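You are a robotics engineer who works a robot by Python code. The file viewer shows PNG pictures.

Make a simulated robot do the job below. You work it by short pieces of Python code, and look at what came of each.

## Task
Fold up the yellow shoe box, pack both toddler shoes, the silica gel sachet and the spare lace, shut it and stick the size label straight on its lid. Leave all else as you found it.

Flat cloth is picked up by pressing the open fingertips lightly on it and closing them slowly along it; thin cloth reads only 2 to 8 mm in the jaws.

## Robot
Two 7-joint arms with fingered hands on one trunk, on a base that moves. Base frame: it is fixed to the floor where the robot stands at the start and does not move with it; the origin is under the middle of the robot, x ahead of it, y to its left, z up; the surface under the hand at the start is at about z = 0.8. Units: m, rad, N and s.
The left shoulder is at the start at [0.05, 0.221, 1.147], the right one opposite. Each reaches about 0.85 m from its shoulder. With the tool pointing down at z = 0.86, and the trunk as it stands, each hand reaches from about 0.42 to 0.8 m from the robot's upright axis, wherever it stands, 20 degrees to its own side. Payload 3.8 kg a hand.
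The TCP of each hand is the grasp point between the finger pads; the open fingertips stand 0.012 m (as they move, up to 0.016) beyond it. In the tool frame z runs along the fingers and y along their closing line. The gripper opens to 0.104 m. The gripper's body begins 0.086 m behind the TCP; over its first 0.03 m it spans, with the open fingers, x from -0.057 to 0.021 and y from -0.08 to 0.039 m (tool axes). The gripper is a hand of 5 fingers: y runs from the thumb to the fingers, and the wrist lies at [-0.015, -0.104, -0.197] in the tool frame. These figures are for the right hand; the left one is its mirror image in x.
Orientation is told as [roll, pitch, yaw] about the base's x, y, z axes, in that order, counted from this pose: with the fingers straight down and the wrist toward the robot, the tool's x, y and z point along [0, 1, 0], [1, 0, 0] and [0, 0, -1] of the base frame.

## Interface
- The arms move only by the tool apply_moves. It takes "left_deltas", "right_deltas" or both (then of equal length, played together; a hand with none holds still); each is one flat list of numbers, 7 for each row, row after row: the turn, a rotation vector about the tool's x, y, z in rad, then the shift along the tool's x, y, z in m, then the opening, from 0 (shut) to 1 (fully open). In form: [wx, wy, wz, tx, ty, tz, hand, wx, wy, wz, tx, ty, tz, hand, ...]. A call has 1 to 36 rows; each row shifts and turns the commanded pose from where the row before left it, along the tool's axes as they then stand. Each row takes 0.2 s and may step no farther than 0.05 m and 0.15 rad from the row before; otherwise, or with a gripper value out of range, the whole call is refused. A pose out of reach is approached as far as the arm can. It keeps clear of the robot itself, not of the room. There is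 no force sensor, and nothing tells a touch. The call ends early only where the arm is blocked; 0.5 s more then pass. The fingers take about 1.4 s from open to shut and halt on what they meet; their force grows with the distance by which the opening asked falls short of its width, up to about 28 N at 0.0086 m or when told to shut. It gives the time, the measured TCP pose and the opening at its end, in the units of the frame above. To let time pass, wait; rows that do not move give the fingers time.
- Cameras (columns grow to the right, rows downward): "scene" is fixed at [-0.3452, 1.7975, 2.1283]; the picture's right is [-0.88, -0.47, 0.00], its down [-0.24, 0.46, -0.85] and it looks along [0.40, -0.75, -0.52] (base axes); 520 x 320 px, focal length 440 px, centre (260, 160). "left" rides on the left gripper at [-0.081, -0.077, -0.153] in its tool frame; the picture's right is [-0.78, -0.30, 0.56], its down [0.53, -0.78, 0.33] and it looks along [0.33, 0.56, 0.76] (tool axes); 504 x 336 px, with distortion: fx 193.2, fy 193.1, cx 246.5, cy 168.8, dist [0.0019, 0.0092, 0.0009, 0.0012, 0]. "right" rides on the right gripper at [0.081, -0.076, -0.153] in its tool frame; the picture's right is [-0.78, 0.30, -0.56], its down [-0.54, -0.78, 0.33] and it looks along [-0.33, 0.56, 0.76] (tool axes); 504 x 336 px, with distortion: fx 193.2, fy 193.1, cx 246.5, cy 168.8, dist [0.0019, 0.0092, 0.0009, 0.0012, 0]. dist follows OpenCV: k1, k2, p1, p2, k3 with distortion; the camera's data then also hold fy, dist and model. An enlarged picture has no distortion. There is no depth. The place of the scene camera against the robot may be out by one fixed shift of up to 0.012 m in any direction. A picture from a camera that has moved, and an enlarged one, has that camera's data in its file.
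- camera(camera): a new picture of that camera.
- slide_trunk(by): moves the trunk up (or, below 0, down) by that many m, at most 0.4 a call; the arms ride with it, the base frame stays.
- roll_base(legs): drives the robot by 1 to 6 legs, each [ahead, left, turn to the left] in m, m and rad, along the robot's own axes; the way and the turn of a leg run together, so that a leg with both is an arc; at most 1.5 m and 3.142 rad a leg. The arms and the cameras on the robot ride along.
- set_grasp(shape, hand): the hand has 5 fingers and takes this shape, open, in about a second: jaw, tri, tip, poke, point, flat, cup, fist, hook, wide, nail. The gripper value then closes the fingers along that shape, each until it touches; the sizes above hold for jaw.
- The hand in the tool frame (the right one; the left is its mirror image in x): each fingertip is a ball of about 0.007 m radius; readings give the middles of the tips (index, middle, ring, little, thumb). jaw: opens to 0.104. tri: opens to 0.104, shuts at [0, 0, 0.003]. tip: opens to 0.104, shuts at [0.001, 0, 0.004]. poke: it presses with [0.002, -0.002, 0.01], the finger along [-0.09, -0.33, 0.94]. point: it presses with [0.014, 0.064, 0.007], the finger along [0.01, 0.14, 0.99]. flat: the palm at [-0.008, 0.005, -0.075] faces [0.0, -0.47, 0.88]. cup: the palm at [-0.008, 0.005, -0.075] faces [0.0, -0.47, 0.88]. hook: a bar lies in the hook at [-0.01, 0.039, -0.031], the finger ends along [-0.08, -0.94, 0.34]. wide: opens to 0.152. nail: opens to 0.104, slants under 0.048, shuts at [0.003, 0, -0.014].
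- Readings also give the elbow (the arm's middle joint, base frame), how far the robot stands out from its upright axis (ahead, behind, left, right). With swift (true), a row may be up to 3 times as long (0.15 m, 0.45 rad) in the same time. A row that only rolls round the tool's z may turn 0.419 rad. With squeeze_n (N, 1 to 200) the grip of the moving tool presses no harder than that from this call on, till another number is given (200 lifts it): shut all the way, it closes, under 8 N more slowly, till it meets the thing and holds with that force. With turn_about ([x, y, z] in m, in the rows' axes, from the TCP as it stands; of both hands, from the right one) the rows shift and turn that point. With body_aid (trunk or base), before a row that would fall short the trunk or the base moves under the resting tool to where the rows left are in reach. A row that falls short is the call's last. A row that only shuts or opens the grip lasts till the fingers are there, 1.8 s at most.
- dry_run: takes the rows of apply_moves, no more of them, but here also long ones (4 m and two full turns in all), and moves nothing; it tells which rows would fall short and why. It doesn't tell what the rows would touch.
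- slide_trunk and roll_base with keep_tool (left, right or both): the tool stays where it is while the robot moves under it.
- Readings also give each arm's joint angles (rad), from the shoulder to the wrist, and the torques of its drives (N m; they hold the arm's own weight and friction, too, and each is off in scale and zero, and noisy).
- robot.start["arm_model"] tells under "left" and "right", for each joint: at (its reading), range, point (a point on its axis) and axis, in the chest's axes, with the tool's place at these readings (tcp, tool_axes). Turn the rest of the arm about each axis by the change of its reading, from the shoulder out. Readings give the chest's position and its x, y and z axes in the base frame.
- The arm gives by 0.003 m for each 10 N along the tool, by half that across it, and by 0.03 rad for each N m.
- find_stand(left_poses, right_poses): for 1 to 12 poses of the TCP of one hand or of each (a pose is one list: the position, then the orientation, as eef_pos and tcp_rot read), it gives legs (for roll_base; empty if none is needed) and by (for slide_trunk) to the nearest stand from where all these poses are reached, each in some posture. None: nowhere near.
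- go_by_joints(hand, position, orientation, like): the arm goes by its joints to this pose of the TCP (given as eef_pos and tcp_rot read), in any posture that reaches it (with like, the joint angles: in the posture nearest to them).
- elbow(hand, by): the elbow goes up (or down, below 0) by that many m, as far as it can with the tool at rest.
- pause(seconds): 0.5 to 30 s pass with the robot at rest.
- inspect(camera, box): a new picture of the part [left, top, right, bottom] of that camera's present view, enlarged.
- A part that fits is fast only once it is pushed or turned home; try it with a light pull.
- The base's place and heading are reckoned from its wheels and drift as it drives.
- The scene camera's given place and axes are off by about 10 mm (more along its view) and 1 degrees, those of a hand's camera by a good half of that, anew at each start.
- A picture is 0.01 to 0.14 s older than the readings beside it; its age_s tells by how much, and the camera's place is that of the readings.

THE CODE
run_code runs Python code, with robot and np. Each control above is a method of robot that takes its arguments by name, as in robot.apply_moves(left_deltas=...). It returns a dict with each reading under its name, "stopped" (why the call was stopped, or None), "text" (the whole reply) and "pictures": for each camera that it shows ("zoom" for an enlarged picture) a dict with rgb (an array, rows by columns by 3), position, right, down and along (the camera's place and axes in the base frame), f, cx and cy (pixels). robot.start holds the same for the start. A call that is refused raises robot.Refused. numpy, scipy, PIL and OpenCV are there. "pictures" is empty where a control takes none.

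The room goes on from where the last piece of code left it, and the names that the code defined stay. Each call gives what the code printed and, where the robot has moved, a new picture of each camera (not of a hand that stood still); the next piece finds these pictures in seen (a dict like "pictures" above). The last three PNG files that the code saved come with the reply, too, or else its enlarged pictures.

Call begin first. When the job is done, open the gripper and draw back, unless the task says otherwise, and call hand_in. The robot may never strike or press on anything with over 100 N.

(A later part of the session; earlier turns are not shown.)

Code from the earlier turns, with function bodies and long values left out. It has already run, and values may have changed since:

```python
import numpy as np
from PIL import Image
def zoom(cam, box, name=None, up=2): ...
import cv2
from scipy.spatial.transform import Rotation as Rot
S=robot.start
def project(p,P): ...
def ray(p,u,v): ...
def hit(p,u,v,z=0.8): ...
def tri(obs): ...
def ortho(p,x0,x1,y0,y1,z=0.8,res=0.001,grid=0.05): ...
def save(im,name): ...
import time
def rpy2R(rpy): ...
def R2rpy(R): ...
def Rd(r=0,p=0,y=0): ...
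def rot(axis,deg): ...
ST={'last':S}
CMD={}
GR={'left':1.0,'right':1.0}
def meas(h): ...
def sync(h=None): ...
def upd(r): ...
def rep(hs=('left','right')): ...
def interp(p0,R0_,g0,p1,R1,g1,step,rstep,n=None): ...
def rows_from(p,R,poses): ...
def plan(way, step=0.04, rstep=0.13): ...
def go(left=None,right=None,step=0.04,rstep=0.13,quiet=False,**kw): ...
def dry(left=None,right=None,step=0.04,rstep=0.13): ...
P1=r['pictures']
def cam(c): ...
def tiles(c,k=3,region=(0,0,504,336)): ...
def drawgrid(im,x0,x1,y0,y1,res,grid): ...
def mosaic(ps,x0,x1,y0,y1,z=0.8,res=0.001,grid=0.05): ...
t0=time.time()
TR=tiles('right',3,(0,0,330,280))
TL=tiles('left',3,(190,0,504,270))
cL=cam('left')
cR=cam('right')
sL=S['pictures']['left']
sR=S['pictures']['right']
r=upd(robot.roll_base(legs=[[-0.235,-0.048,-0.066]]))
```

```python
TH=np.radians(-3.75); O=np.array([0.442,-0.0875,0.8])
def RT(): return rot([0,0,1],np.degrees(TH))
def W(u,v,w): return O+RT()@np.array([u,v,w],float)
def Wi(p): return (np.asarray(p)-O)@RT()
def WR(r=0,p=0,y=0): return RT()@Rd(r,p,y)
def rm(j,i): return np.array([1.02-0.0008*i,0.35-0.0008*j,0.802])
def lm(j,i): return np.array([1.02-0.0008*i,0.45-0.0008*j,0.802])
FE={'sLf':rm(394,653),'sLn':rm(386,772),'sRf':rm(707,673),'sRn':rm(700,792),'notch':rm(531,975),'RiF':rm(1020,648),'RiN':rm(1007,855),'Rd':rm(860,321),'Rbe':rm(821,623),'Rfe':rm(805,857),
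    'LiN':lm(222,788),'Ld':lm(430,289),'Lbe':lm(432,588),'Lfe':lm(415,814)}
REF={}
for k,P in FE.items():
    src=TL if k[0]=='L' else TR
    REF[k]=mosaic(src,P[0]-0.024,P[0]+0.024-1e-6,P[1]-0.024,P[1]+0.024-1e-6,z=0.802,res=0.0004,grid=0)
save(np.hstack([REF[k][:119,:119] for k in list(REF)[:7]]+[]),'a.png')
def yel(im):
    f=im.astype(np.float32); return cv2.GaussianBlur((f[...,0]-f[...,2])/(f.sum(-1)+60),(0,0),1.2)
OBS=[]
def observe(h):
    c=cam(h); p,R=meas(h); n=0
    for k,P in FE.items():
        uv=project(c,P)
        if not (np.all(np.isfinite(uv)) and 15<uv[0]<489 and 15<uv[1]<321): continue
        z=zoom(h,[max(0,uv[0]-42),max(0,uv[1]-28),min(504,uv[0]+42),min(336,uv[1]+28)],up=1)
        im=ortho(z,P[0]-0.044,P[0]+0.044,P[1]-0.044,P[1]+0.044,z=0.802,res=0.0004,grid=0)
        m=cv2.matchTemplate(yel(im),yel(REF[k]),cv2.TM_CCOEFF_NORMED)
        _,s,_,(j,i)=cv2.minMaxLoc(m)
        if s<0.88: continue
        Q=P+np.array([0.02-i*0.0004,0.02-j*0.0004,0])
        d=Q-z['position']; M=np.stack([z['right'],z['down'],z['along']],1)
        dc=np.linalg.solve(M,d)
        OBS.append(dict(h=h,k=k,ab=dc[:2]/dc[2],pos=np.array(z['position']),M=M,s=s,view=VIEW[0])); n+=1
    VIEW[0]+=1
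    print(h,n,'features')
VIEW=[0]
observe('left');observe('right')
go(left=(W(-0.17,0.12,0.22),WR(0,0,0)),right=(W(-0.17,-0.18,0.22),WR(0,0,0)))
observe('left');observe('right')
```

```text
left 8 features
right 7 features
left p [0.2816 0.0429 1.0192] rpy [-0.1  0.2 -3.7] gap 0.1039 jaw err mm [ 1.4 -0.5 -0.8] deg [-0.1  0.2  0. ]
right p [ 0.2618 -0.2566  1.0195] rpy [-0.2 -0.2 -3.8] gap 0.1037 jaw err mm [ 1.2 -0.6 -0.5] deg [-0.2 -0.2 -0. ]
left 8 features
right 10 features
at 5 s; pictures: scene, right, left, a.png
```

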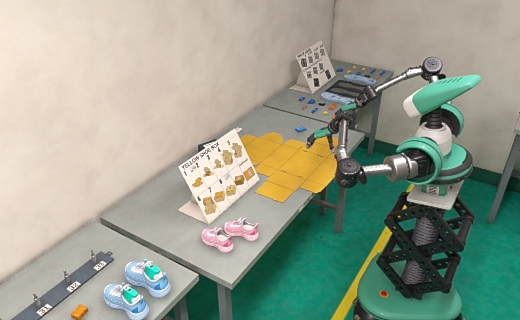

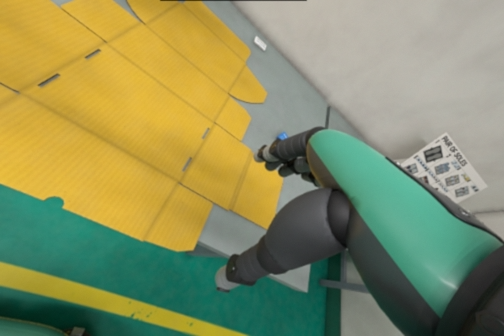

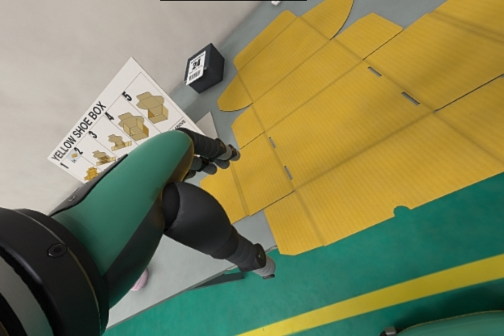

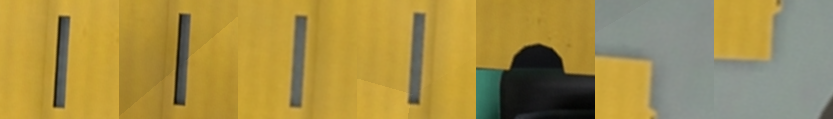

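```python
for L,Rr in [((W(-0.10,0.16,0.07),WR(0,0,-35)),(W(-0.10,-0.2,0.07),WR(0,0,35))),
             ((W(-0.12,0.10,0.06),WR(0,-20,10)),(W(-0.12,-0.12,0.06),WR(0,-20,-10))),
             ((W(-0.02,0.12,0.12),WR(-20,15,-20)),(W(-0.02,-0.14,0.12),WR(20,15,20))),
             ((W(-0.05,0.10,0.25),WR(0,0,-50)),(W(-0.05,-0.16,0.25),WR(0,0,50)))]:
    r=go(left=L,right=Rr)
    if r['stopped']: break
    observe('left');observe('right')
from scipy.optimize import least_squares
keys=list(FE)
def res_(x,ret=False):
    out=[]
    for o in OBS:
        c=x[0:6] if o['h']=='left' else x[6:12]
        P=x[12+3*keys.index(o['k']):][:3]
        M=o['M']@Rot.from_rotvec(c[:3]).as_matrix(); pos=o['pos']+o['M']@c[3:]
        d=np.linalg.solve(M,P-pos)
        out+=list((d[:2]/d[2]-o['ab'])*d[2]*1000)
    if ret: return np.array(out).reshape(-1,2)
    zs=x[12:].reshape(-1,3)[:,2]
    return np.array(out+list(x[0:3]*30)+list(x[3:6]*60)+list(x[6:9]*30)+list(x[9:12]*60)+list((zs-zs.mean())*500))
x0=np.concatenate([np.zeros(12)]+[FE[k] for k in keys])
sol=least_squares(res_,x0,loss='soft_l1')
print('rms',np.sqrt((res_(x0,True)**2).mean()),np.sqrt((res_(sol.x,True)**2).mean()))
print(np.degrees(sol.x[0:3]).round(2),(sol.x[3:6]*1000).round(1),np.degrees(sol.x[6:9]).round(2),(sol.x[9:12]*1000).round(1))
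for i,k in enumerate(keys): print(k,sol.x[12+3*i:15+3*i].round(4),(sol.x[12+3*i:15+3*i]-FE[k]).round(4))
rr=res_(sol.x,True)
for v in range(VIEW[0]):
    m=np.array([o['view']==v for o in OBS]); print(v,m.sum(),rr[m].mean(0).round(1),rr[m].std(0).round(1))
```

```text
left p [0.355  0.0804 0.8691] rpy [ -0.2   0.  -38.8] gap 0.1039 jaw err mm [ 2.3  1.7 -0.9] deg [-0.1  0.1 -0. ]
right p [ 0.3301 -0.2804  0.8704] rpy [-0.2 -0.1 31.4] gap 0.1037 jaw err mm [1.  0.1 0.4] deg [-0.1 -0.2  0.1]
left 3 features
right 4 features
left p [0.331  0.0194 0.8586] rpy [  0.1 -20.1   6.4] gap 0.1039 jaw err mm [ 2.2 -0.7 -1.4] deg [ 0.1 -0.1  0.2]
right p [ 0.3165 -0.2018  0.8603] rpy [ -0.3 -19.4 -12.5] gap 0.1037 jaw err mm [ 2.1 -2.4  0.3] deg [-0.2  0.6  1.1]
left 3 features
right 4 features
left p [0.4171 0.0307 0.9097] rpy [-16.   10.9 -18.7] gap 0.1039 jaw err mm [-12.8  -2.9 -10.3] deg [ 2.2 -5.2  4.2]
right p [ 0.3902 -0.2192  0.9046] rpy [12.9  7.8  8.5] gap 0.1037 jaw err mm [-22.7   6.7 -15.4] deg [-5.2 -8.5 -6.4]
left 6 features
right 6 features
left p [0.3759 0.0057 1.0356] rpy [  5.4  -1.7 -49.6] gap 0.1039 jaw err mm [-22.7  -9.9 -14.4] deg [ 2.  -5.3  4.3]
right p [ 0.3373 -0.2218  1.0297] rpy [-9.9 -2.8 40. ] gap 0.1037 jaw err mm [-44.3  22.1 -20.3] deg [-5.3 -8.8 -6.5]
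left 10 features
right 12 features
rms 7.154471253410126 1.4193663813064916
[-0.46  0.23 -0.11] [ 0.9 -1.6 -1.3] [-0.48  0.17 -0.17] [-2.  -2.5 10.9]
sLf [0.4903 0.0194 0.8026] [-0.0073 -0.0154  0.0006]
sLn [0.3977 0.0259 0.8027] [-0.0047 -0.0153  0.0007]
sRf [ 0.4744 -0.2237  0.8025] [-0.0072 -0.0081  0.0005]
sRn [ 0.3817 -0.2179  0.8023] [-0.0047 -0.0079  0.0003]
notch [ 0.2405 -0.0859  0.8028] [ 0.0005 -0.0111  0.0008]
RiF [ 0.4945 -0.4696  0.8015] [-0.0071 -0.0036 -0.0005]
RiN [ 0.334  -0.4569  0.8005] [-0.002  -0.0013 -0.0015]
Rd [ 0.7481 -0.3431  0.8027] [-0.0151 -0.0051  0.0007]
Rbe [ 0.5131 -0.3128  0.8034] [-0.0085 -0.006   0.0014]
Rfe [ 0.3303 -0.2996  0.803 ] [-0.0041 -0.0056  0.001 ]
LiN [-0.2685  0.1785  0.8024] [-6.581e-01 -9.390e-02  4.000e-04]
Ld [0.778  0.1015 0.8023] [-0.0108 -0.0045  0.0003]
Lbe [0.5383 0.0986 0.8024] [-0.0113 -0.0058  0.0004]
Lfe [0.3581 0.1122 0.8022] [-0.0107 -0.0058  0.0002]
0 8 [-0.1 -0.4] [0.6 0.6]
1 7 [-0.1 -0.1] [0.4 0.8]
2 8 [-0.3  0.2] [0.4 0.2]
3 10 [ 0.2 -0.1] [1.1 1.9]
4 3 [0.2 0.3] [0.4 0.4]
5 4 [0.2 1.5] [0.4 1.3]
6 3 [0.  0.2] [0.1 0.2]
7 4 [ 0.  -0.7] [0.2 0.4]
8 6 [ 0.7 -0.4] [0.5 0.4]
9 6 [ 0.1 -0.4] [1. 1.]
10 10 [-0.1  0.1] [0.2 0.4]
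11 12 [0.1 0.9] [0.7 4.1]
at 12 s; pictures: scene, right, left, 157_zoom.png, 158_zoom.png, 159_zoom.png
```

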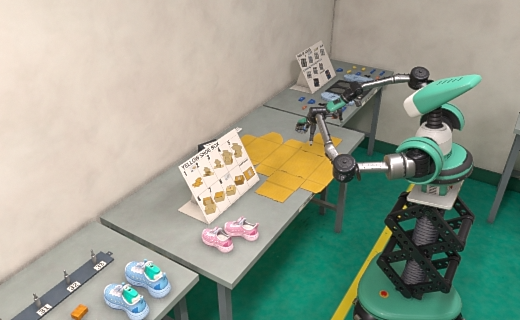

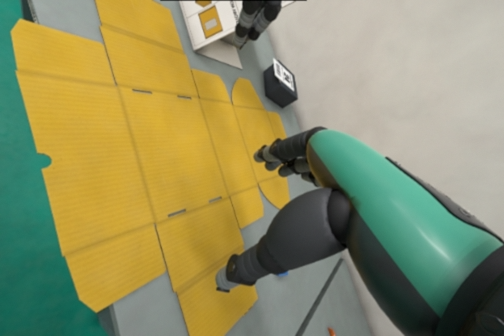

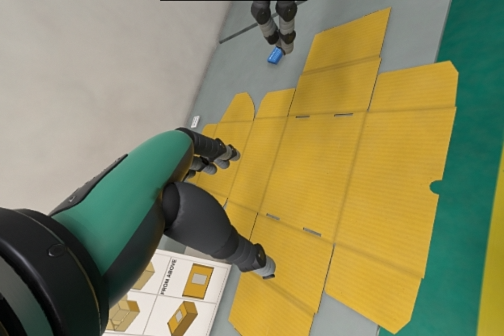

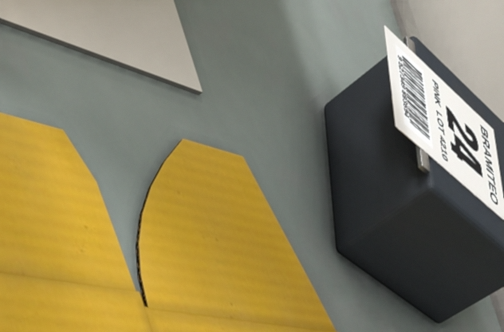

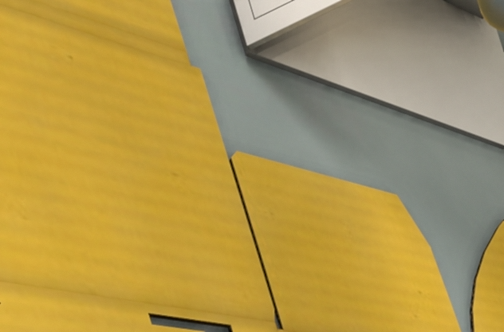

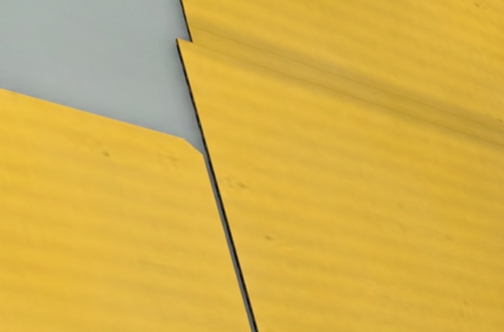

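```python
rr=res_(sol.x,True); bad=[(o['k'],o['view'],e.round(1)) for o,e in zip(OBS,rr) if np.linalg.norm(e)>2.5]; print(bad)
OBS=[o for o,e in zip(OBS,rr) if np.linalg.norm(e)<=2.5 and o['k']!='LiN']
sol=least_squares(res_,x0,loss='soft_l1')
print('rms',np.sqrt((res_(sol.x,True)**2).mean()))
print(np.degrees(sol.x[0:3]).round(2),(sol.x[3:6]*1000).round(1),np.degrees(sol.x[6:9]).round(2),(sol.x[9:12]*1000).round(1))
CAL={'left':sol.x[0:6].copy(),'right':sol.x[6:12].copy()}
FP={k:sol.x[12+3*i:15+3*i].copy() for i,k in enumerate(keys)}
def fix(p,c):
    if c not in CAL or p.get('fixed'): return p
    p=dict(p); M0=np.stack([p['right'],p['down'],p['along']],1); M=M0@Rot.from_rotvec(CAL[c][:3]).as_matrix()
    p['position']=np.array(p['position'])+M0@CAL[c][3:]; p['right'],p['down'],p['along']=M.T; p['fixed']=True
    return p
def cam(c): return fix(robot.camera(camera=c)['pictures'][c],c)
def zoom(c, box, name=None, up=2):
    p=fix(robot.inspect(camera=c, box=[float(b) for b in box])['pictures']['zoom'],c)
    if name:
        im=Image.fromarray(p['rgb'])
        if up!=1: im=im.resize((im.width*up,im.height*up),Image.LANCZOS)
        im.save(name)
    return p
ctr=np.mean([FP[k] for k in ['sLf','sLn','sRf','sRn']],0)
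dv=(FP['sLf']+FP['sLn']-FP['sRf']-FP['sRn'])/2
TH=np.arctan2(dv[1],dv[0])-np.pi/2; O=np.array([ctr[0],ctr[1],0.8]); print(O,np.degrees(TH),ctr[2])
for k in keys: print(k,Wi(FP[k]).round(4))
SKIP=('time','left_','right_','trunk travel','robot x','stands out','chest ','left joints allow','right joints allow')
def extra(r): return [l for l in r['text'].split('\n') if not l.startswith(SKIP)]
def rep(hs=('left','right')):
    r=ST['last']
    for h in hs:
        p,R=meas(h)
        e=(p-CMD[h][0])@RT()*1000; er=np.degrees(Rot.from_matrix(R@CMD[h][1].T).as_rotvec())@RT()
        print(h,'W',Wi(p).round(4),'rpy',np.degrees(R2rpy(RT().T@R)).round(1),'gap',r[h+'_finger_gap'],r[h+'_shape'],'err mm',e.round(1),'deg',er.round(1),'q',np.round(r[h+'_joint angles'],2))
def go(left=None,right=None,step=0.04,rstep=0.13,quiet=False,**kw):
    way={h:(w if isinstance(w,list) else [w]) for h,w in (('left',left),('right',right)) if w is not None}
    out=plan(way,step,rstep); hs=list(way); n=len(out[hs[0]])
    for i in range(0,n,36):
        a={h+'_deltas':rows_from(*CMD[h],out[h][i:i+36]) for h in hs}
        r=upd(robot.apply_moves(**a,**kw))
        for h in hs:
            q,Q,g=out[h][i:i+36][-1]; CMD[h]=(q,Q); GR[h]=g
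        ex=extra(r); r['ok']=True
        big=max(np.linalg.norm(meas(h)[0]-CMD[h][0]) for h in hs)>0.012
        if ex: print('NOTE:',ex)
        if r.get('stopped') or big or any('short' in e for e in ex):
            rep(hs); r['ok']=False
            for h in hs: sync(h)
            return r
    if not quiet: rep(hs)
    return r
print(extra(ST['last'])); sync()
TR=tiles('right',3,(0,0,330,336)); TL=tiles('left',3,(190,0,504,336))
def wmosaic(ps,u0,u1,v0,v1,w=0.002,res=0.0008,grid=0.05):
    qs=[]
    for p in ps:
        q=dict(p); q['position']=Wi(p['position'])
        for a in ('right','down','along'): q[a]=np.array(p[a])@RT()
        qs.append(q)
    return mosaic(qs,u0,u1,v0,v1,z=w,res=res,grid=grid)
save(wmosaic(TR,-0.25,0.6,-0.45,0.45),'a.png'); save(wmosaic(TL,-0.25,0.6,-0.45,0.45),'b.png')
```

```text
[('RiF', 3, array([-0.2, -5.6])), ('RiN', 3, array([3.3, 0.8])), ('sRn', 5, array([0.4, 2.6])), ('Lbe', 9, array([ 1.8, -1.7])), ('Rd', 11, array([ 1.9, 14.6]))]
rms 0.5348210207249412
[-0.43  0.17 -0.09] [ 1.4 -1.6 -1.3] [-0.45  0.22 -0.12] [-2.4 -1.9 11.2]
[ 0.43620309 -0.09935177  0.8       ] -3.751240353057206 0.8021065664497251
sLf [0.0464 0.1219 0.0024]
sLn [-0.0464  0.1224  0.0025]
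sRf [ 0.0463 -0.1218  0.0022]
sRn [-0.0463 -0.1224  0.0014]
notch [-0.1961  0.0005  0.0025]
RiF [ 0.0828 -0.3659  0.0012]
RiN [-0.08   -0.3648  0.0021]
Rd [ 0.3294 -0.2246  0.0015]
Rbe [ 0.091  -0.2084  0.0029]
Rfe [-0.0926 -0.207   0.0026]
LiN [0.0106 0.2109 0.0021]
Ld [0.3287 0.2228 0.0023]
Lbe [0.0911 0.2051 0.0014]
Lfe [-0.0914  0.2059  0.0019]
[]
at 12 s; pictures: a.png, b.png
```

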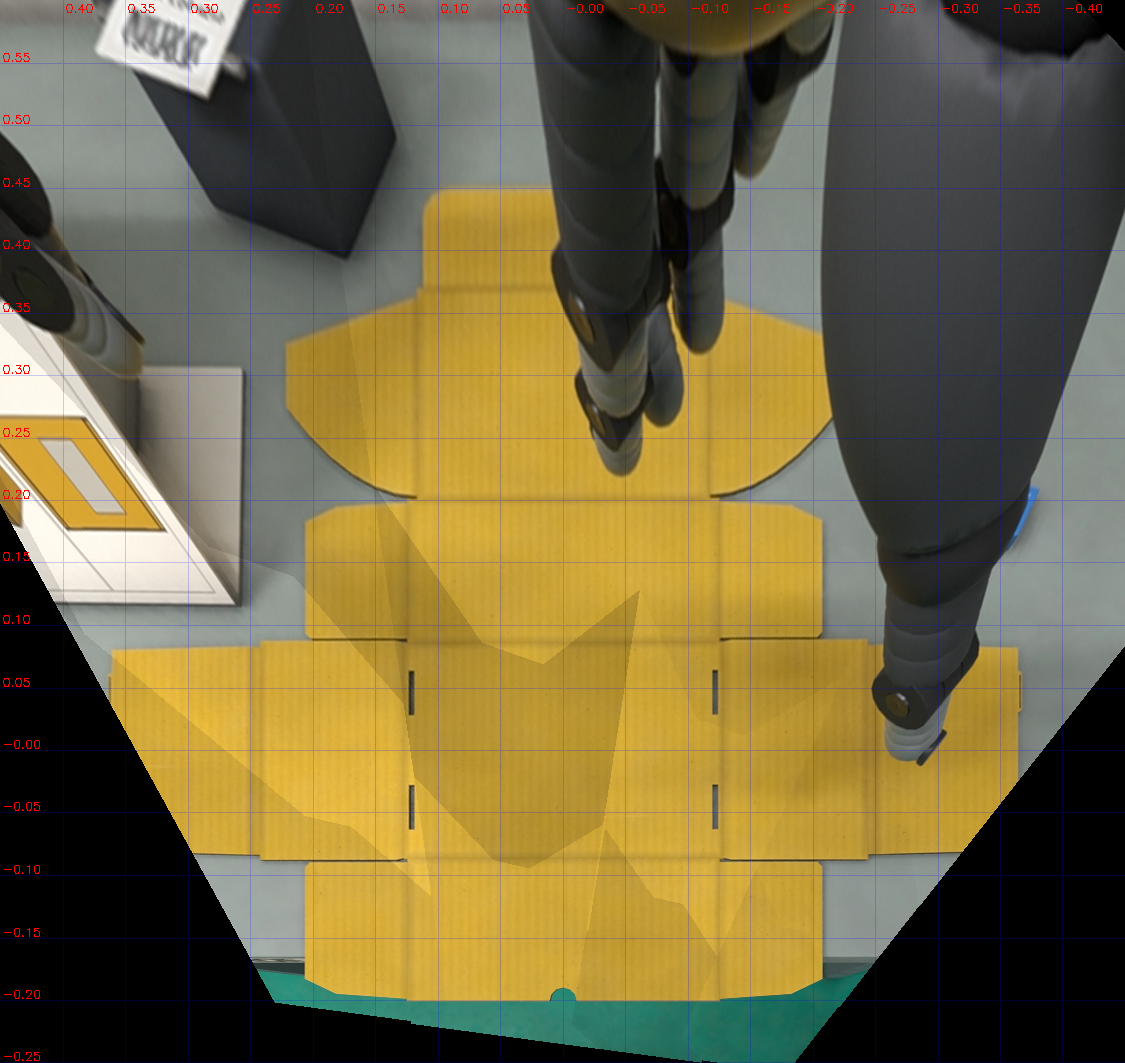

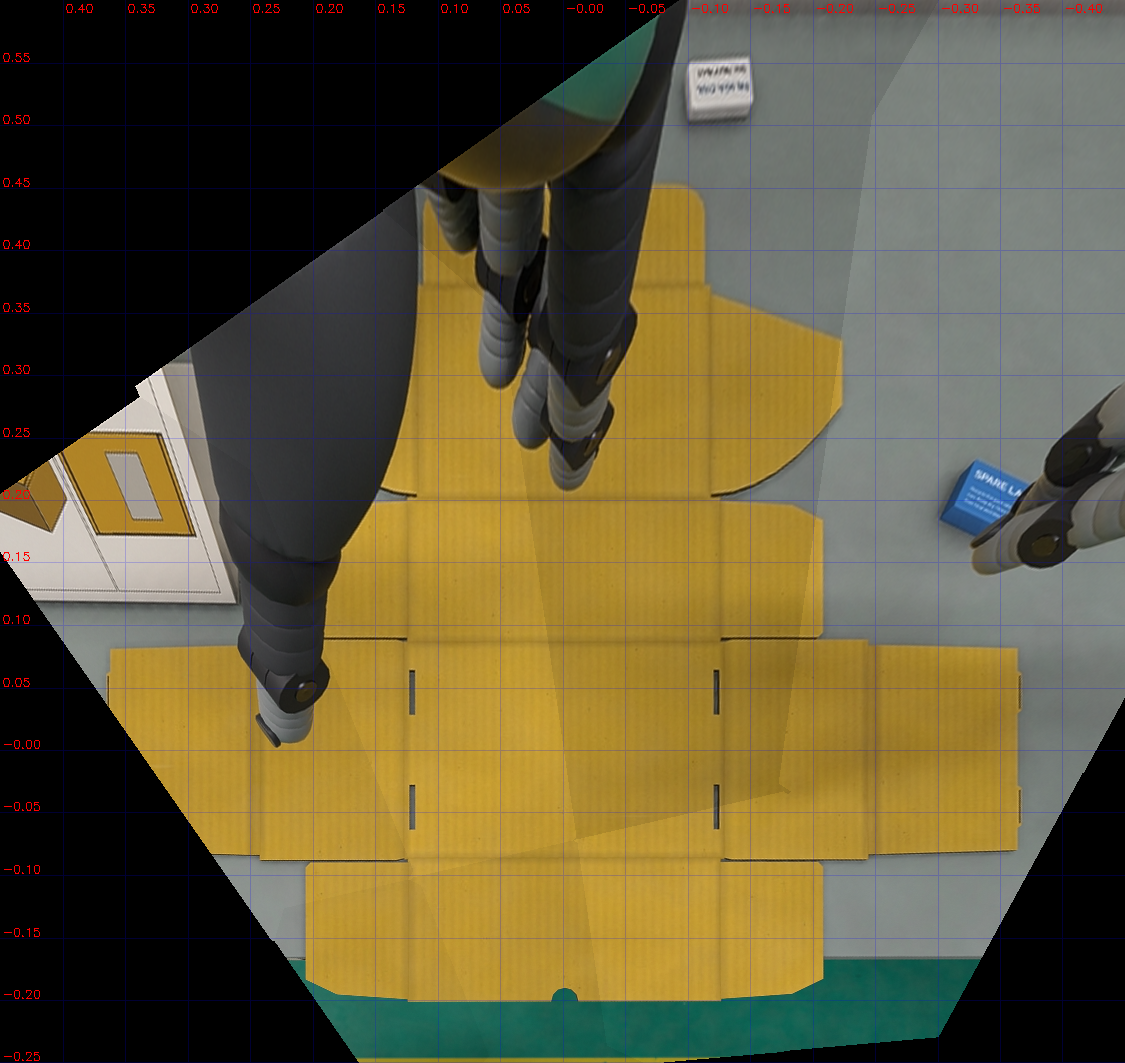

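```python
AM=S['arm_model']
def fk_chest(h,q):
    m=AM[h]; R=np.eye(3); t=np.zeros(3); pts=[]; axs=[]
    for i in range(7):
        a=np.array(m['axis'][i]); a=a/np.linalg.norm(a); p=np.array(m['point'][i])
        pts.append(R@p+t); axs.append(R@a)
        Ri=Rot.from_rotvec(a*(q[i]-m['at'][i])).as_matrix()
        t=R@(p-Ri@p)+t; R=R@Ri
    return R@np.array(m['tcp'])+t,R@np.array(m['tool_axes']).T,np.array(pts),np.array(axs)
def chest():
    r=ST['last']; return np.array(r['chest position']),np.array(r['chest axes']).T
def fk(h,q,ch=None):
    c,C=ch or chest(); p,R,pts,axs=fk_chest(h,q); return c+C@p,C@R,pts@C.T+c,axs@C.T
for h in ('left','right'):
    p,R,pts,_=fk(h,ST['last'][h+'_joint angles']); pm,Rm=meas(h)
    print(h,(p-pm).round(4),np.degrees(Rot.from_matrix(R@Rm.T).as_rotvec()).round(2),((pts-pm)@Rm).round(3)[3:])
def ik(h,p,R,q0,ch=None,it=60,margin=0.03):
    rg=np.array(AM[h]['range']); q=np.array(q0,float)
    for _ in range(it):
        pp,RR,pts,axs=fk(h,q,ch)
        e=np.concatenate([p-pp,0.25*Rot.from_matrix(R@RR.T).as_rotvec()])
        if np.linalg.norm(e)<3e-4: break
        J=np.vstack([np.cross(axs,pp-pts).T,0.25*axs.T])
        free=np.ones(7,bool)
        for _ in range(3):
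            Jf=J*free; dq=Jf.T@np.linalg.solve(Jf@Jf.T+2e-4*np.eye(6),e)
            hitl=((q<=rg[:,0]+margin+1e-6)&(dq<0))|((q>=rg[:,1]-margin-1e-6)&(dq>0))
            if not hitl.any(): break
            free&=~hitl
        dq*=min(1,0.4/max(np.abs(dq).max(),1e-9))
        q=np.clip(q+dq,rg[:,0]+margin,rg[:,1]-margin)
    return q,np.linalg.norm(e)
def qnow(h): return np.array(ST['last'][h+'_joint angles'])
dry(left=(W(-0.17,0.10,0.17),WR(-75,0,0)),right=(W(-0.17,-0.10,0.15),WR(0,0,0)))
```

```text
left [-0.0012 -0.0002  0.002 ] [-0.08  0.01  0.08] [[-0.017 -0.417 -0.099]
 [ 0.012 -0.316 -0.126]
 [ 0.014 -0.105 -0.199]
 [ 0.014 -0.072 -0.155]]
right [-0.0007 -0.      0.0008] [-0.01 -0.01 -0.06] [[-0.    -0.429 -0.254]
 [-0.025 -0.324 -0.24 ]
 [-0.015 -0.105 -0.198]
 [-0.015 -0.072 -0.154]]
every row is in reach
left fingertips at the last pose, as now bent (base frame): [[0.33, 0.003, 0.976], [0.331, 0.006, 0.959], [0.333, 0.015, 0.944], [0.331, 0.037, 0.934], [0.214, 0.013, 0.97]]
right fingertips at the last pose, as now bent (base frame): [[0.318, -0.186, 0.946], [0.318, -0.203, 0.945], [0.317, -0.22, 0.949], [0.314, -0.235, 0.968], [0.201, -0.185, 0.948]]
at 12 s; pictures: scene
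```

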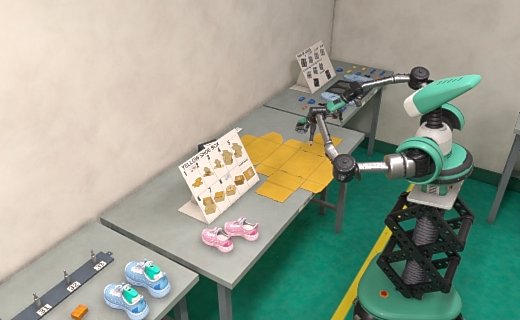

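```python
go(left=(W(-0.17,0.10,0.13),WR(-80,0,0)),right=(W(-0.17,-0.10,0.15),WR(0,0,0)))
def shape(h,s):
    r=upd(robot.set_grasp(shape=s,hand=h)); GR[h]=1.0
    if extra(r): print(extra(r))
    return r
def sideview(h='right',c='left',xplane=0.0,res=0.0007):
    p,R=meas(h); cc=cam(c)
    pts=np.array([p+R@np.array([0,y,z]) for y in(-0.13,0.13) for z in(-0.2,0.04)])
    uv=project(cc,pts); box=[max(0,uv[:,0].min()),max(0,uv[:,1].min()),min(504,uv[:,0].max()),min(336,uv[:,1].max())]
    z=zoom(c,box)
    ys=np.arange(-0.13,0.13,res); zs=np.arange(-0.2,0.04,res); Z,Y=np.meshgrid(zs,ys,indexing='ij')
    P=p+np.stack([np.full_like(Y,xplane),Y,Z],-1)@R.T
    uv=np.nan_to_num(project(z,P),nan=-1e4).astype(np.float32)
    im=cv2.remap(np.ascontiguousarray(z['rgb']),uv[...,0],uv[...,1],cv2.INTER_CUBIC); ov=im.copy()
    for y in np.arange(-0.12,0.13,0.02): j=int((y+0.13)/res); cv2.line(ov,(j,0),(j,999),(0,0,255) if abs(y)>1e-6 else (255,0,0),1)
    for zz in np.arange(-0.2,0.04,0.02): i=int((zz+0.2)/res); cv2.line(ov,(0,i),(999,i),(0,0,255) if abs(zz)>1e-6 else (255,0,0),1)
    return cv2.addWeighted(im,0.7,ov,0.3,0)
ims=[]
for s in ['jaw','wide','point','poke','flat','hook','nail','tip','fist']:
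    r=shape('right',s); print(s,r['right_fingertips'])
    im=sideview(); cv2.putText(im,s,(5,20),0,0.7,(255,0,0),2); ims.append(im)
save(np.vstack([np.hstack(ims[i:i+3]) for i in (0,3,6)]),'a.png')
```

```text
left W [-0.1699  0.1005  0.1312] rpy [-80.    0.1   0.1] gap 0.1039 jaw err mm [0.1 0.5 1.2] deg [-0.   0.1  0.1] q [ 0.4   0.97 -0.6   1.9   2.19 -0.32  0.19]
right W [-0.1708 -0.1006  0.1493] rpy [ 0.2  0.  -0. ] gap 0.1037 jaw err mm [-0.8 -0.6 -0.7] deg [ 0.2 -0.  -0. ] q [-0.79  2.45  0.87  2.08  1.17 -0.97  1.51]
jaw [[0.0065, 0.0578, 0.003], [-0.011, 0.0591, 0.0033], [-0.0277, 0.0597, 0.0001], [-0.043, 0.0567, -0.0193], [-0.0007, -0.0597, 0.0025]]
wide [[0.0055, 0.0814, -0.0134], [-0.0108, 0.0812, -0.0136], [-0.0276, 0.0809, -0.0153], [-0.0449, 0.0751, -0.0359], [0.0002, -0.0841, -0.0149]]
point [[0.0134, 0.0673, -0.0018], [-0.0084, -0.0079, -0.0554], [-0.0255, -0.0096, -0.0579], [-0.0374, -0.0094, -0.0618], [0.0159, 0.0381, -0.0251]]
poke [[0.0022, 0.0062, 0.0058], [-0.0087, -0.0038, -0.0441], [-0.0251, -0.0068, -0.0482], [-0.0384, -0.0084, -0.0552], [0.0112, 0.0005, -0.0391]]
flat [[0.0114, 0.0963, -0.0255], [-0.0114, 0.0997, -0.013], [-0.0323, 0.089, -0.0149], [-0.0555, 0.0685, -0.0283], [0.0426, 0.0552, -0.0464]]
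hook [[0.0078, 0.0357, -0.0139], [-0.011, 0.0415, -0.0079], [-0.0294, 0.033, -0.0136], [-0.0463, 0.0239, -0.0297], [0.0472, 0.0505, -0.0438]]
nail [[0.0005, 0.0555, 0.0032], [-0.0095, -0.0022, -0.0429], [-0.0248, -0.0065, -0.0528], [-0.0371, -0.0076, -0.0576], [0.004, -0.0561, 0.0033]]
tip [[-0.0001, 0.0582, 0.0024], [-0.0094, -0.004, -0.0472], [-0.0244, -0.007, -0.055], [-0.0355, -0.0083, -0.0615], [-0.0002, -0.0594, 0.0015]]
fist [[0.0044, -0.0059, -0.0553], [-0.0099, -0.0083, -0.0517], [-0.0253, -0.0092, -0.058], [-0.0368, -0.0099, -0.0617], [0.0203, 0.0211, -0.0191]]
at 27 s; pictures: scene, right, left, a.png
```

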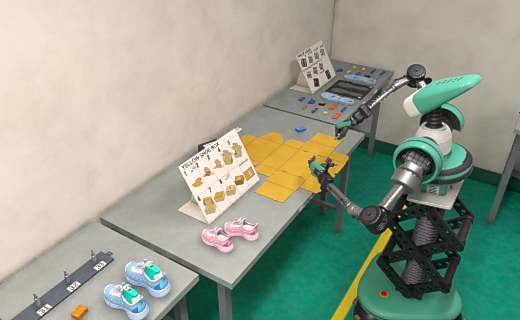

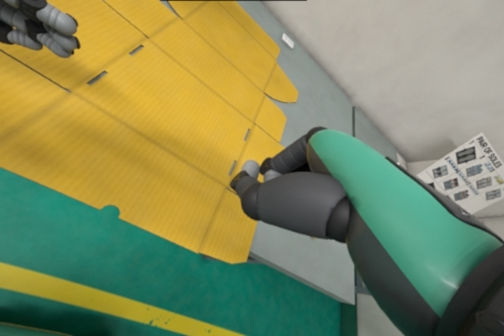

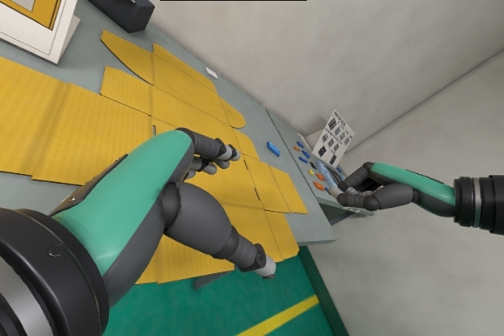

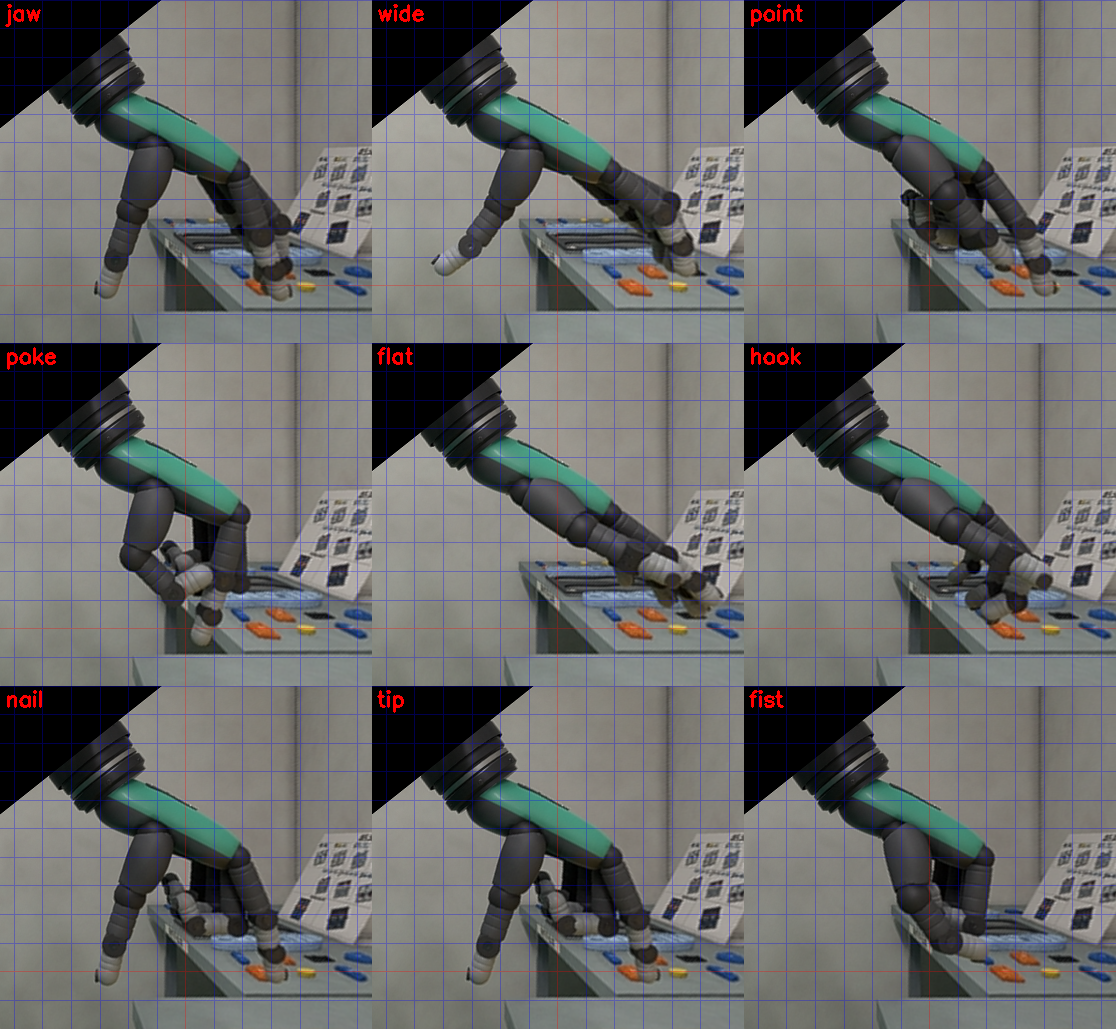

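```python
def grip(h,g,**kw):
    r=upd(robot.apply_moves(**{h+'_deltas':[0,0,0,0,0,0,float(g)]},**kw)); GR[h]=g
    if extra(r): print(extra(r))
    return r
ims=[]
for s,gs in [('jaw',[0.5,0.2,0]),('nail',[0.45,0.2,0]),('flat',[0.7,0.4]),('point',[0.0])]:
    shape('right',s)
    for g in gs:
        r=grip('right',g); print(s,g,r['right_finger_gap'],r['right_fingertips'])
        im=sideview(); cv2.putText(im,s+' %.2f'%g,(5,20),0,0.7,(255,0,0),2); ims.append(im)
        if s=='nail' and g==0.45:
            p,R=meas('right'); uv=project(cam('left'),p); zoom('left',[uv[0]-30,uv[1]-25,uv[0]+45,uv[1]+25],'b.png')
save(np.vstack([np.hstack(ims[i:i+3]) for i in (0,3,6)]),'a.png')
```

```text
jaw 0.5 0.0524 [[0.0064, 0.0315, 0.0038], [-0.0109, 0.034, 0.0044], [-0.028, 0.0346, 0.0003], [-0.0415, 0.036, -0.0125], [0.0001, -0.0331, 0.0027]]
jaw 0.2 0.0229 [[0.0051, 0.0164, 0.0026], [-0.0116, 0.0178, 0.0036], [-0.028, 0.0179, 0.0], [-0.043, 0.02, -0.013], [0.001, -0.0167, 0.0019]]
jaw 0 0.0002 [[0.0059, 0.004, 0.0038], [-0.0097, 0.0031, 0.005], [-0.0284, 0.0041, 0.0011], [-0.0436, 0.0062, -0.0124], [0.0009, -0.0063, 0.0029]]
nail 0.45 0.0479 [[0.0015, 0.0294, -0.0137], [-0.0089, -0.0041, -0.0471], [-0.0248, -0.007, -0.0544], [-0.0371, -0.0086, -0.0629], [0.0007, -0.0305, -0.0143]]
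nail 0.2 0.02 [[0.0032, 0.0169, -0.0145], [-0.0089, -0.0041, -0.0471], [-0.0248, -0.007, -0.0544], [-0.0373, -0.008, -0.061], [0.0035, -0.0183, -0.0152]]
nail 0 0.0 [[0.0047, 0.0054, -0.0138], [-0.0089, -0.0041, -0.0471], [-0.0248, -0.007, -0.0544], [-0.0364, -0.0077, -0.0618], [0.0024, -0.0069, -0.0144]]
flat 0.7 0.0959 [[0.0115, 0.0961, -0.0256], [-0.0115, 0.1063, -0.0204], [-0.0336, 0.0986, -0.0235], [-0.0546, 0.076, -0.0362], [0.0413, 0.0571, -0.0473]]
flat 0.4 0.0959 [[0.0115, 0.0961, -0.0256], [-0.0115, 0.1063, -0.0204], [-0.0336, 0.0986, -0.0235], [-0.0546, 0.076, -0.0362], [0.0413, 0.0571, -0.0473]]
point 0.0 0.0 [[0.0142, 0.0637, 0.0002], [-0.0109, -0.0065, -0.0566], [-0.0248, -0.0097, -0.0634], [-0.0366, -0.0092, -0.0666], [0.0179, 0.0302, -0.0261]]
at 51 s; pictures: scene, b.png, a.png
```

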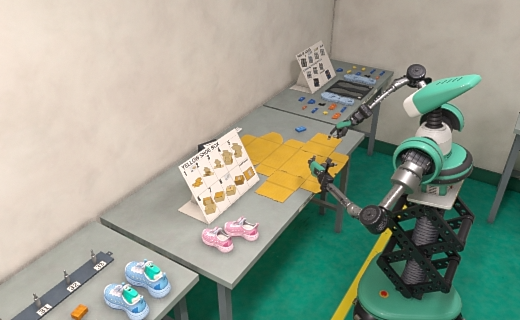

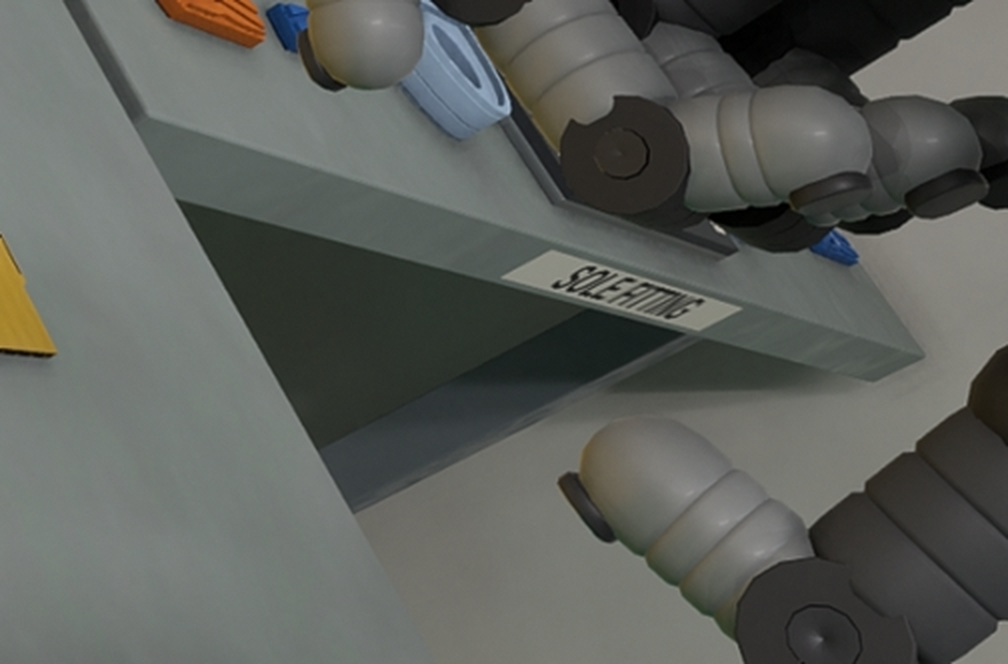

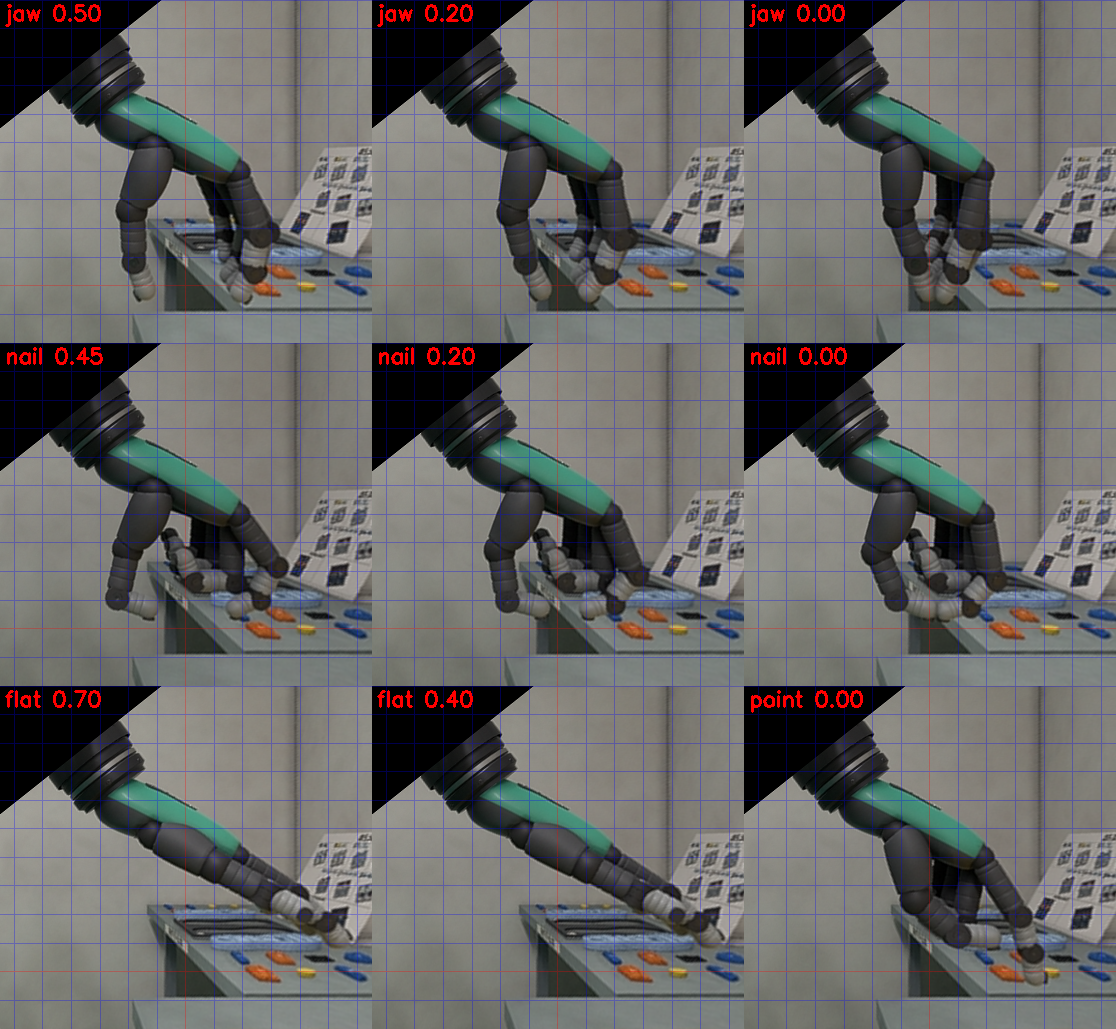

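```python
shape('right','jaw')
go(left=(W(-0.2,0.16,0.25),WR(0,0,0)),right=(W(-0.2,-0.16,0.25),WR(0,0,0)))
def chinfo():
    r=ST['last']; c,C=chest(); b=r['robot x, y, heading']
    print('chest W',Wi(c).round(4),'pitch',np.degrees(np.arcsin(-C[2,0])).round(1),'base W',Wi([b[0],b[1],0.8]).round(3)[:2],'hd',np.degrees(b[2]-TH).round(1),r['trunk travel left (down, up)'],r['stands out'])
def trunk(by,**kw):
    r=upd(robot.slide_trunk(by=float(by),**kw)); sync()
    if extra(r): print(extra(r))
    chinfo(); return r
def base(a,l=0,t=0,**kw):
    r=upd(robot.roll_base(legs=[[float(a),float(l),float(t)]],**kw)); sync()
    if extra(r): print(extra(r))
    chinfo(); return r
chinfo()
trunk(-0.12); rep()
trunk(0.24); rep()
trunk(-0.12); rep()
```

```text
left W [-0.2005  0.1602  0.252 ] rpy [-0.1  0.2  0.1] gap 0.1039 jaw err mm [-0.5  0.2  2. ] deg [-0.1  0.2  0.1] q [ 1.59  0.95 -1.12  2.17  1.12 -1.64  1.1 ]
right W [-0.1994 -0.1624  0.2491] rpy [ 0.2  0.  -0. ] gap 0.1034 jaw err mm [ 0.6 -2.4 -0.9] deg [ 0.2 -0.  -0. ] q [-0.52  2.16  0.9   2.18  1.43 -1.12  1.18]
chest W [-0.6686  0.0126  0.3541] pitch 8.0 base W [-0.679  0.011] hd -0.3 [-0.227, 0.23] [0.557, 0.381, 0.515, 0.525]
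chest W [-0.6205  0.0112  0.2227] pitch 18.1 base W [-0.679  0.011] hd -0.3 [-0.107, 0.35] [0.555, 0.381, 0.491, 0.524]
left W [-0.2023  0.1598  0.133 ] rpy [-0.2 -0.1  0. ] gap 0.1039 jaw err mm [0. 0. 0.] deg [0. 0. 0.] q [ 1.42  0.8  -0.65  2.31  1.01 -1.97  1.05]
right W [-0.2012 -0.1621  0.1316] rpy [ 0.3  0.1 -0.1] gap 0.1034 jaw err mm [0. 0. 0.] deg [0. 0. 0.] q [ 0.    2.19  0.67  2.32  1.57 -1.06  1.22]
chest W [-0.6986  0.0118  0.4756] pitch 2.0 base W [-0.679  0.011] hd -0.3 [-0.347, 0.11] [0.557, 0.381, 0.461, 0.48]
left W [-0.2009  0.1595  0.3697] rpy [-0.1  0.4  0.1] gap 0.1039 jaw err mm [0. 0. 0.] deg [0. 0. 0.] q [ 1.05  0.65 -0.64  2.06  0.78 -1.88  0.84]
right W [-0.2007 -0.164   0.3676] rpy [0.5 0.2 0. ] gap 0.1034 jaw err mm [0. 0. 0.] deg [0. 0. 0.] q [-0.43  2.42  0.58  2.07  1.6  -0.82  1.16]
chest W [-0.6689  0.0125  0.3537] pitch 8.0 base W [-0.679  0.011] hd -0.3 [-0.227, 0.23] [0.556, 0.381, 0.445, 0.494]
left W [-0.2013  0.1601  0.2524] rpy [-0.1  0.1  0.1] gap 0.1039 jaw err mm [0. 0. 0.] deg [0. 0. 0.] q [ 1.07  0.59 -0.52  2.16  0.73 -2.01  0.82]
right W [-0.2004 -0.1618  0.2499] rpy [ 0.3  0.4 -0. ] gap 0.1034 jaw err mm [0. 0. 0.] deg [0. 0. 0.] q [-0.26  2.35  0.59  2.17  1.58 -0.89  1.19]
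at 63 s; pictures: scene, right, left
```

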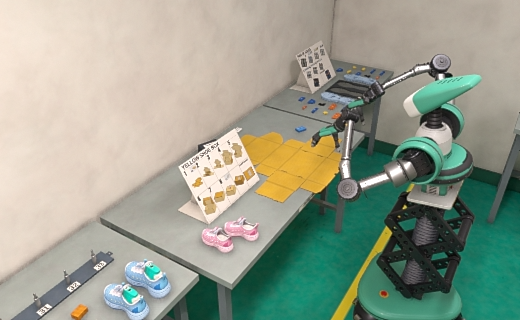

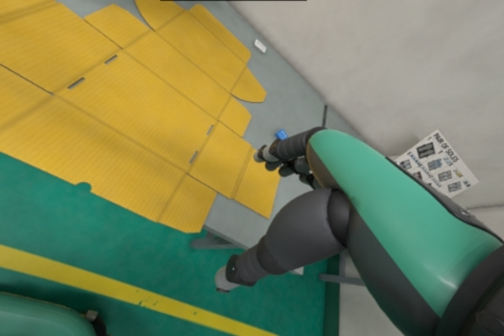

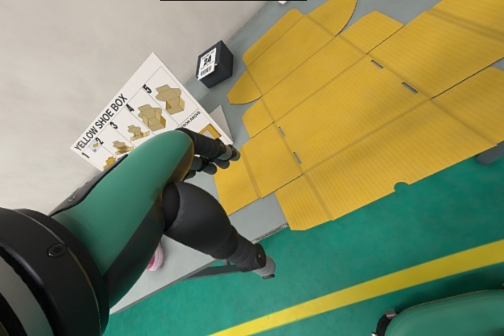

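```python
zoom('scene',[300,80,400,160],'a.png')
r=upd(robot.elbow(hand='left',by=0.2)); sync(); rep(); print(extra(r),Wi(r['left_elbow']),Wi(r['right_elbow']))
zoom('scene',[290,50,490,200],'b.png')
```

```text
left W [-0.2009  0.1588  0.2508] rpy [-0.2  0.4  0.1] gap 0.1039 jaw err mm [0. 0. 0.] deg [0. 0. 0.] q [ 2.07  1.   -1.64  2.16  1.27 -1.4   1.2 ]
right W [-0.1998 -0.1624  0.2466] rpy [ 0.2  0.3 -0. ] gap 0.1034 jaw err mm [0. 0. 0.] deg [0. 0. 0.] q [-0.26  2.36  0.58  2.17  1.57 -0.87  1.2 ]
[] [-0.45775549  0.46269456  0.4164    ] [-0.52299001 -0.40403034  0.5469    ]
at 65 s; pictures: scene, a.png, b.png
```

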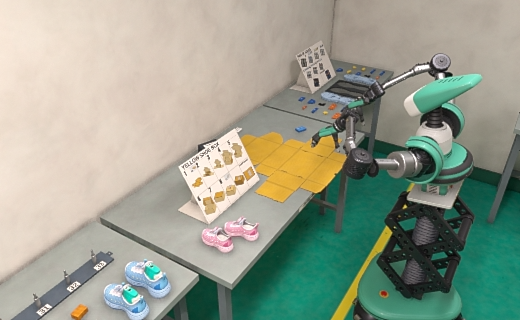

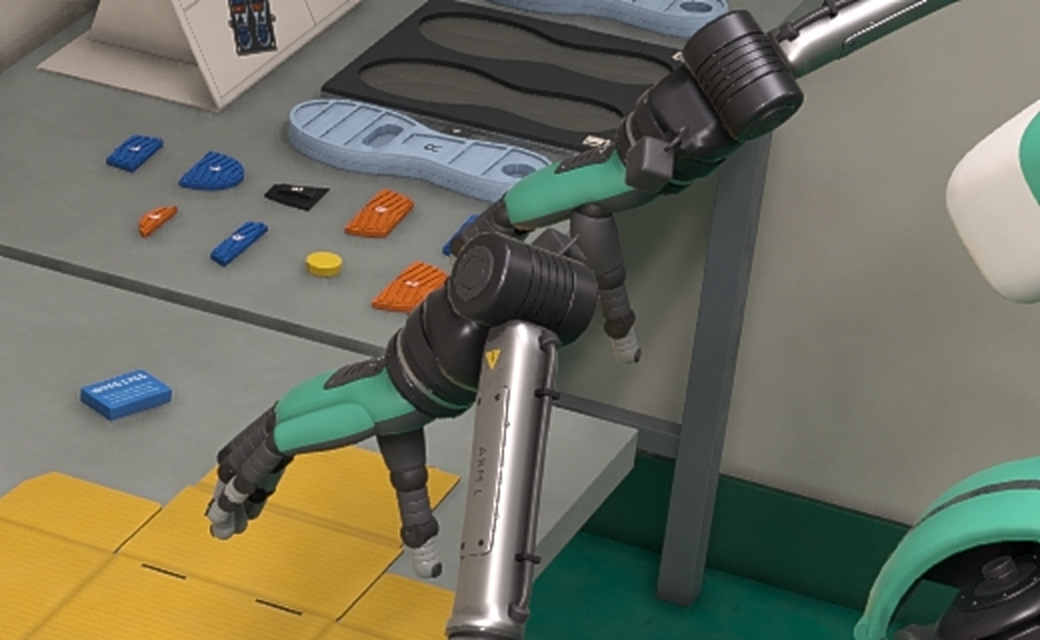

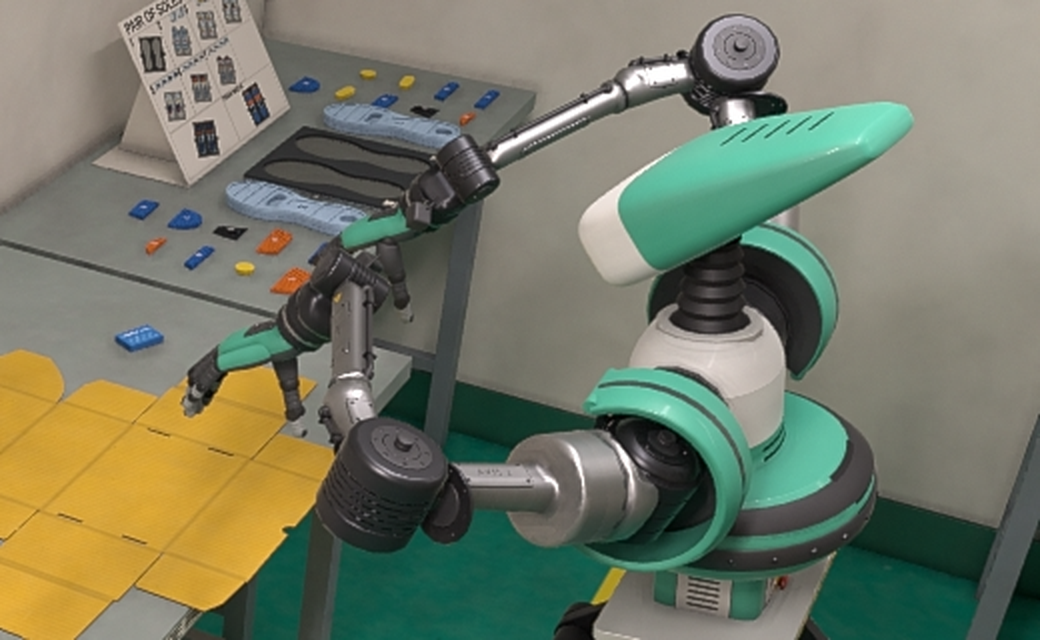

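```python
def tau(h): return np.array(ST['last'][h+'_joint torques'])
def force(h,t0,t1=None,point=None):
    t1=tau(h) if t1 is None else t1
    p,R,pts,axs=fk(h,qnow(h)); p=p if point is None else point
    J=np.cross(axs,p-pts)  # 7x3
    wgt=np.array([1,1,1.5,1.5,5,5,5.])
    F=np.linalg.lstsq(J*wgt[:,None],-(t1-t0)*wgt,rcond=None)[0]
    return F@RT()   # force ON the hand, W axes
def tips(h):
    p,R=meas(h); return Wi(p+np.array(ST['last'][h+'_fingertips'])@R.T)
def at(tp,uvw,R,g=None): return (W(*uvw)-R@np.array(tp,float),R,g)
trunk(-0.07)
RL=WR(0,0,-30)
go(left=[(W(0.0,0.12,0.12),RL,0.3),(W(0.05,0.10,0.06),RL,0.15),(W(0.05,0.10,0.025),RL,0.15)])
t0=tau('left'); f0=np.array(ST['last']['left_fingertips'])
for w in (0.018,0.015,0.013,0.011):
    go(left=(W(0.05,0.10,w),RL),quiet=True)
    print(w,Wi(meas('left')[0]).round(4),force('left',t0).round(1),tips('left')[:,2].round(4),(np.array(ST['last']['left_fingertips'])-f0)[[0,1,4]].round(4).tolist())
```

```text
chest W [-0.6426  0.0127  0.2802] pitch 13.3 base W [-0.679  0.011] hd -0.3 [-0.157, 0.3] [0.555, 0.381, 0.512, 0.505]
left W [0.0507 0.0985 0.0235] rpy [ -0.1   0.  -30.2] gap 0.0153 jaw err mm [ 0.7 -1.5 -1.5] deg [-0.   0.  -0.2] q [ 1.47  0.33 -1.05  0.96  1.08 -1.06 -0.  ]
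0.018 [0.0508 0.0982 0.0156] [ 1.1  0.1 -0.7] [0.0122 0.0117 0.0153 0.0283 0.0123] [[-0.0008, 0.0039, 0.0], [0.0, 0.001, 0.0013], [0.0011, -0.0049, 0.0013]]
0.015 [0.0504 0.0984 0.0154] [-0.2  0.7  4.6] [0.0121 0.0116 0.0152 0.0281 0.0131] [[-0.0008, 0.0039, 0.0], [0.0, 0.001, 0.0013], [0.0017, -0.0043, 0.0002]]
0.013 [0.0508 0.0981 0.0152] [-0.5  1.5  8.1] [0.011  0.0114 0.015  0.0279 0.0115] [[-0.0003, 0.0028, 0.0009], [0.0, 0.001, 0.0013], [0.0016, -0.005, 0.0016]]
0.011 [0.052  0.0976 0.0148] [-1.5  2.5 11.5] [0.0111 0.011  0.0146 0.0275 0.0111] [[-0.0001, 0.0045, 0.0004], [0.0, 0.001, 0.0013], [0.0016, -0.005, 0.0016]]
at 71 s; pictures: scene, right, left
```

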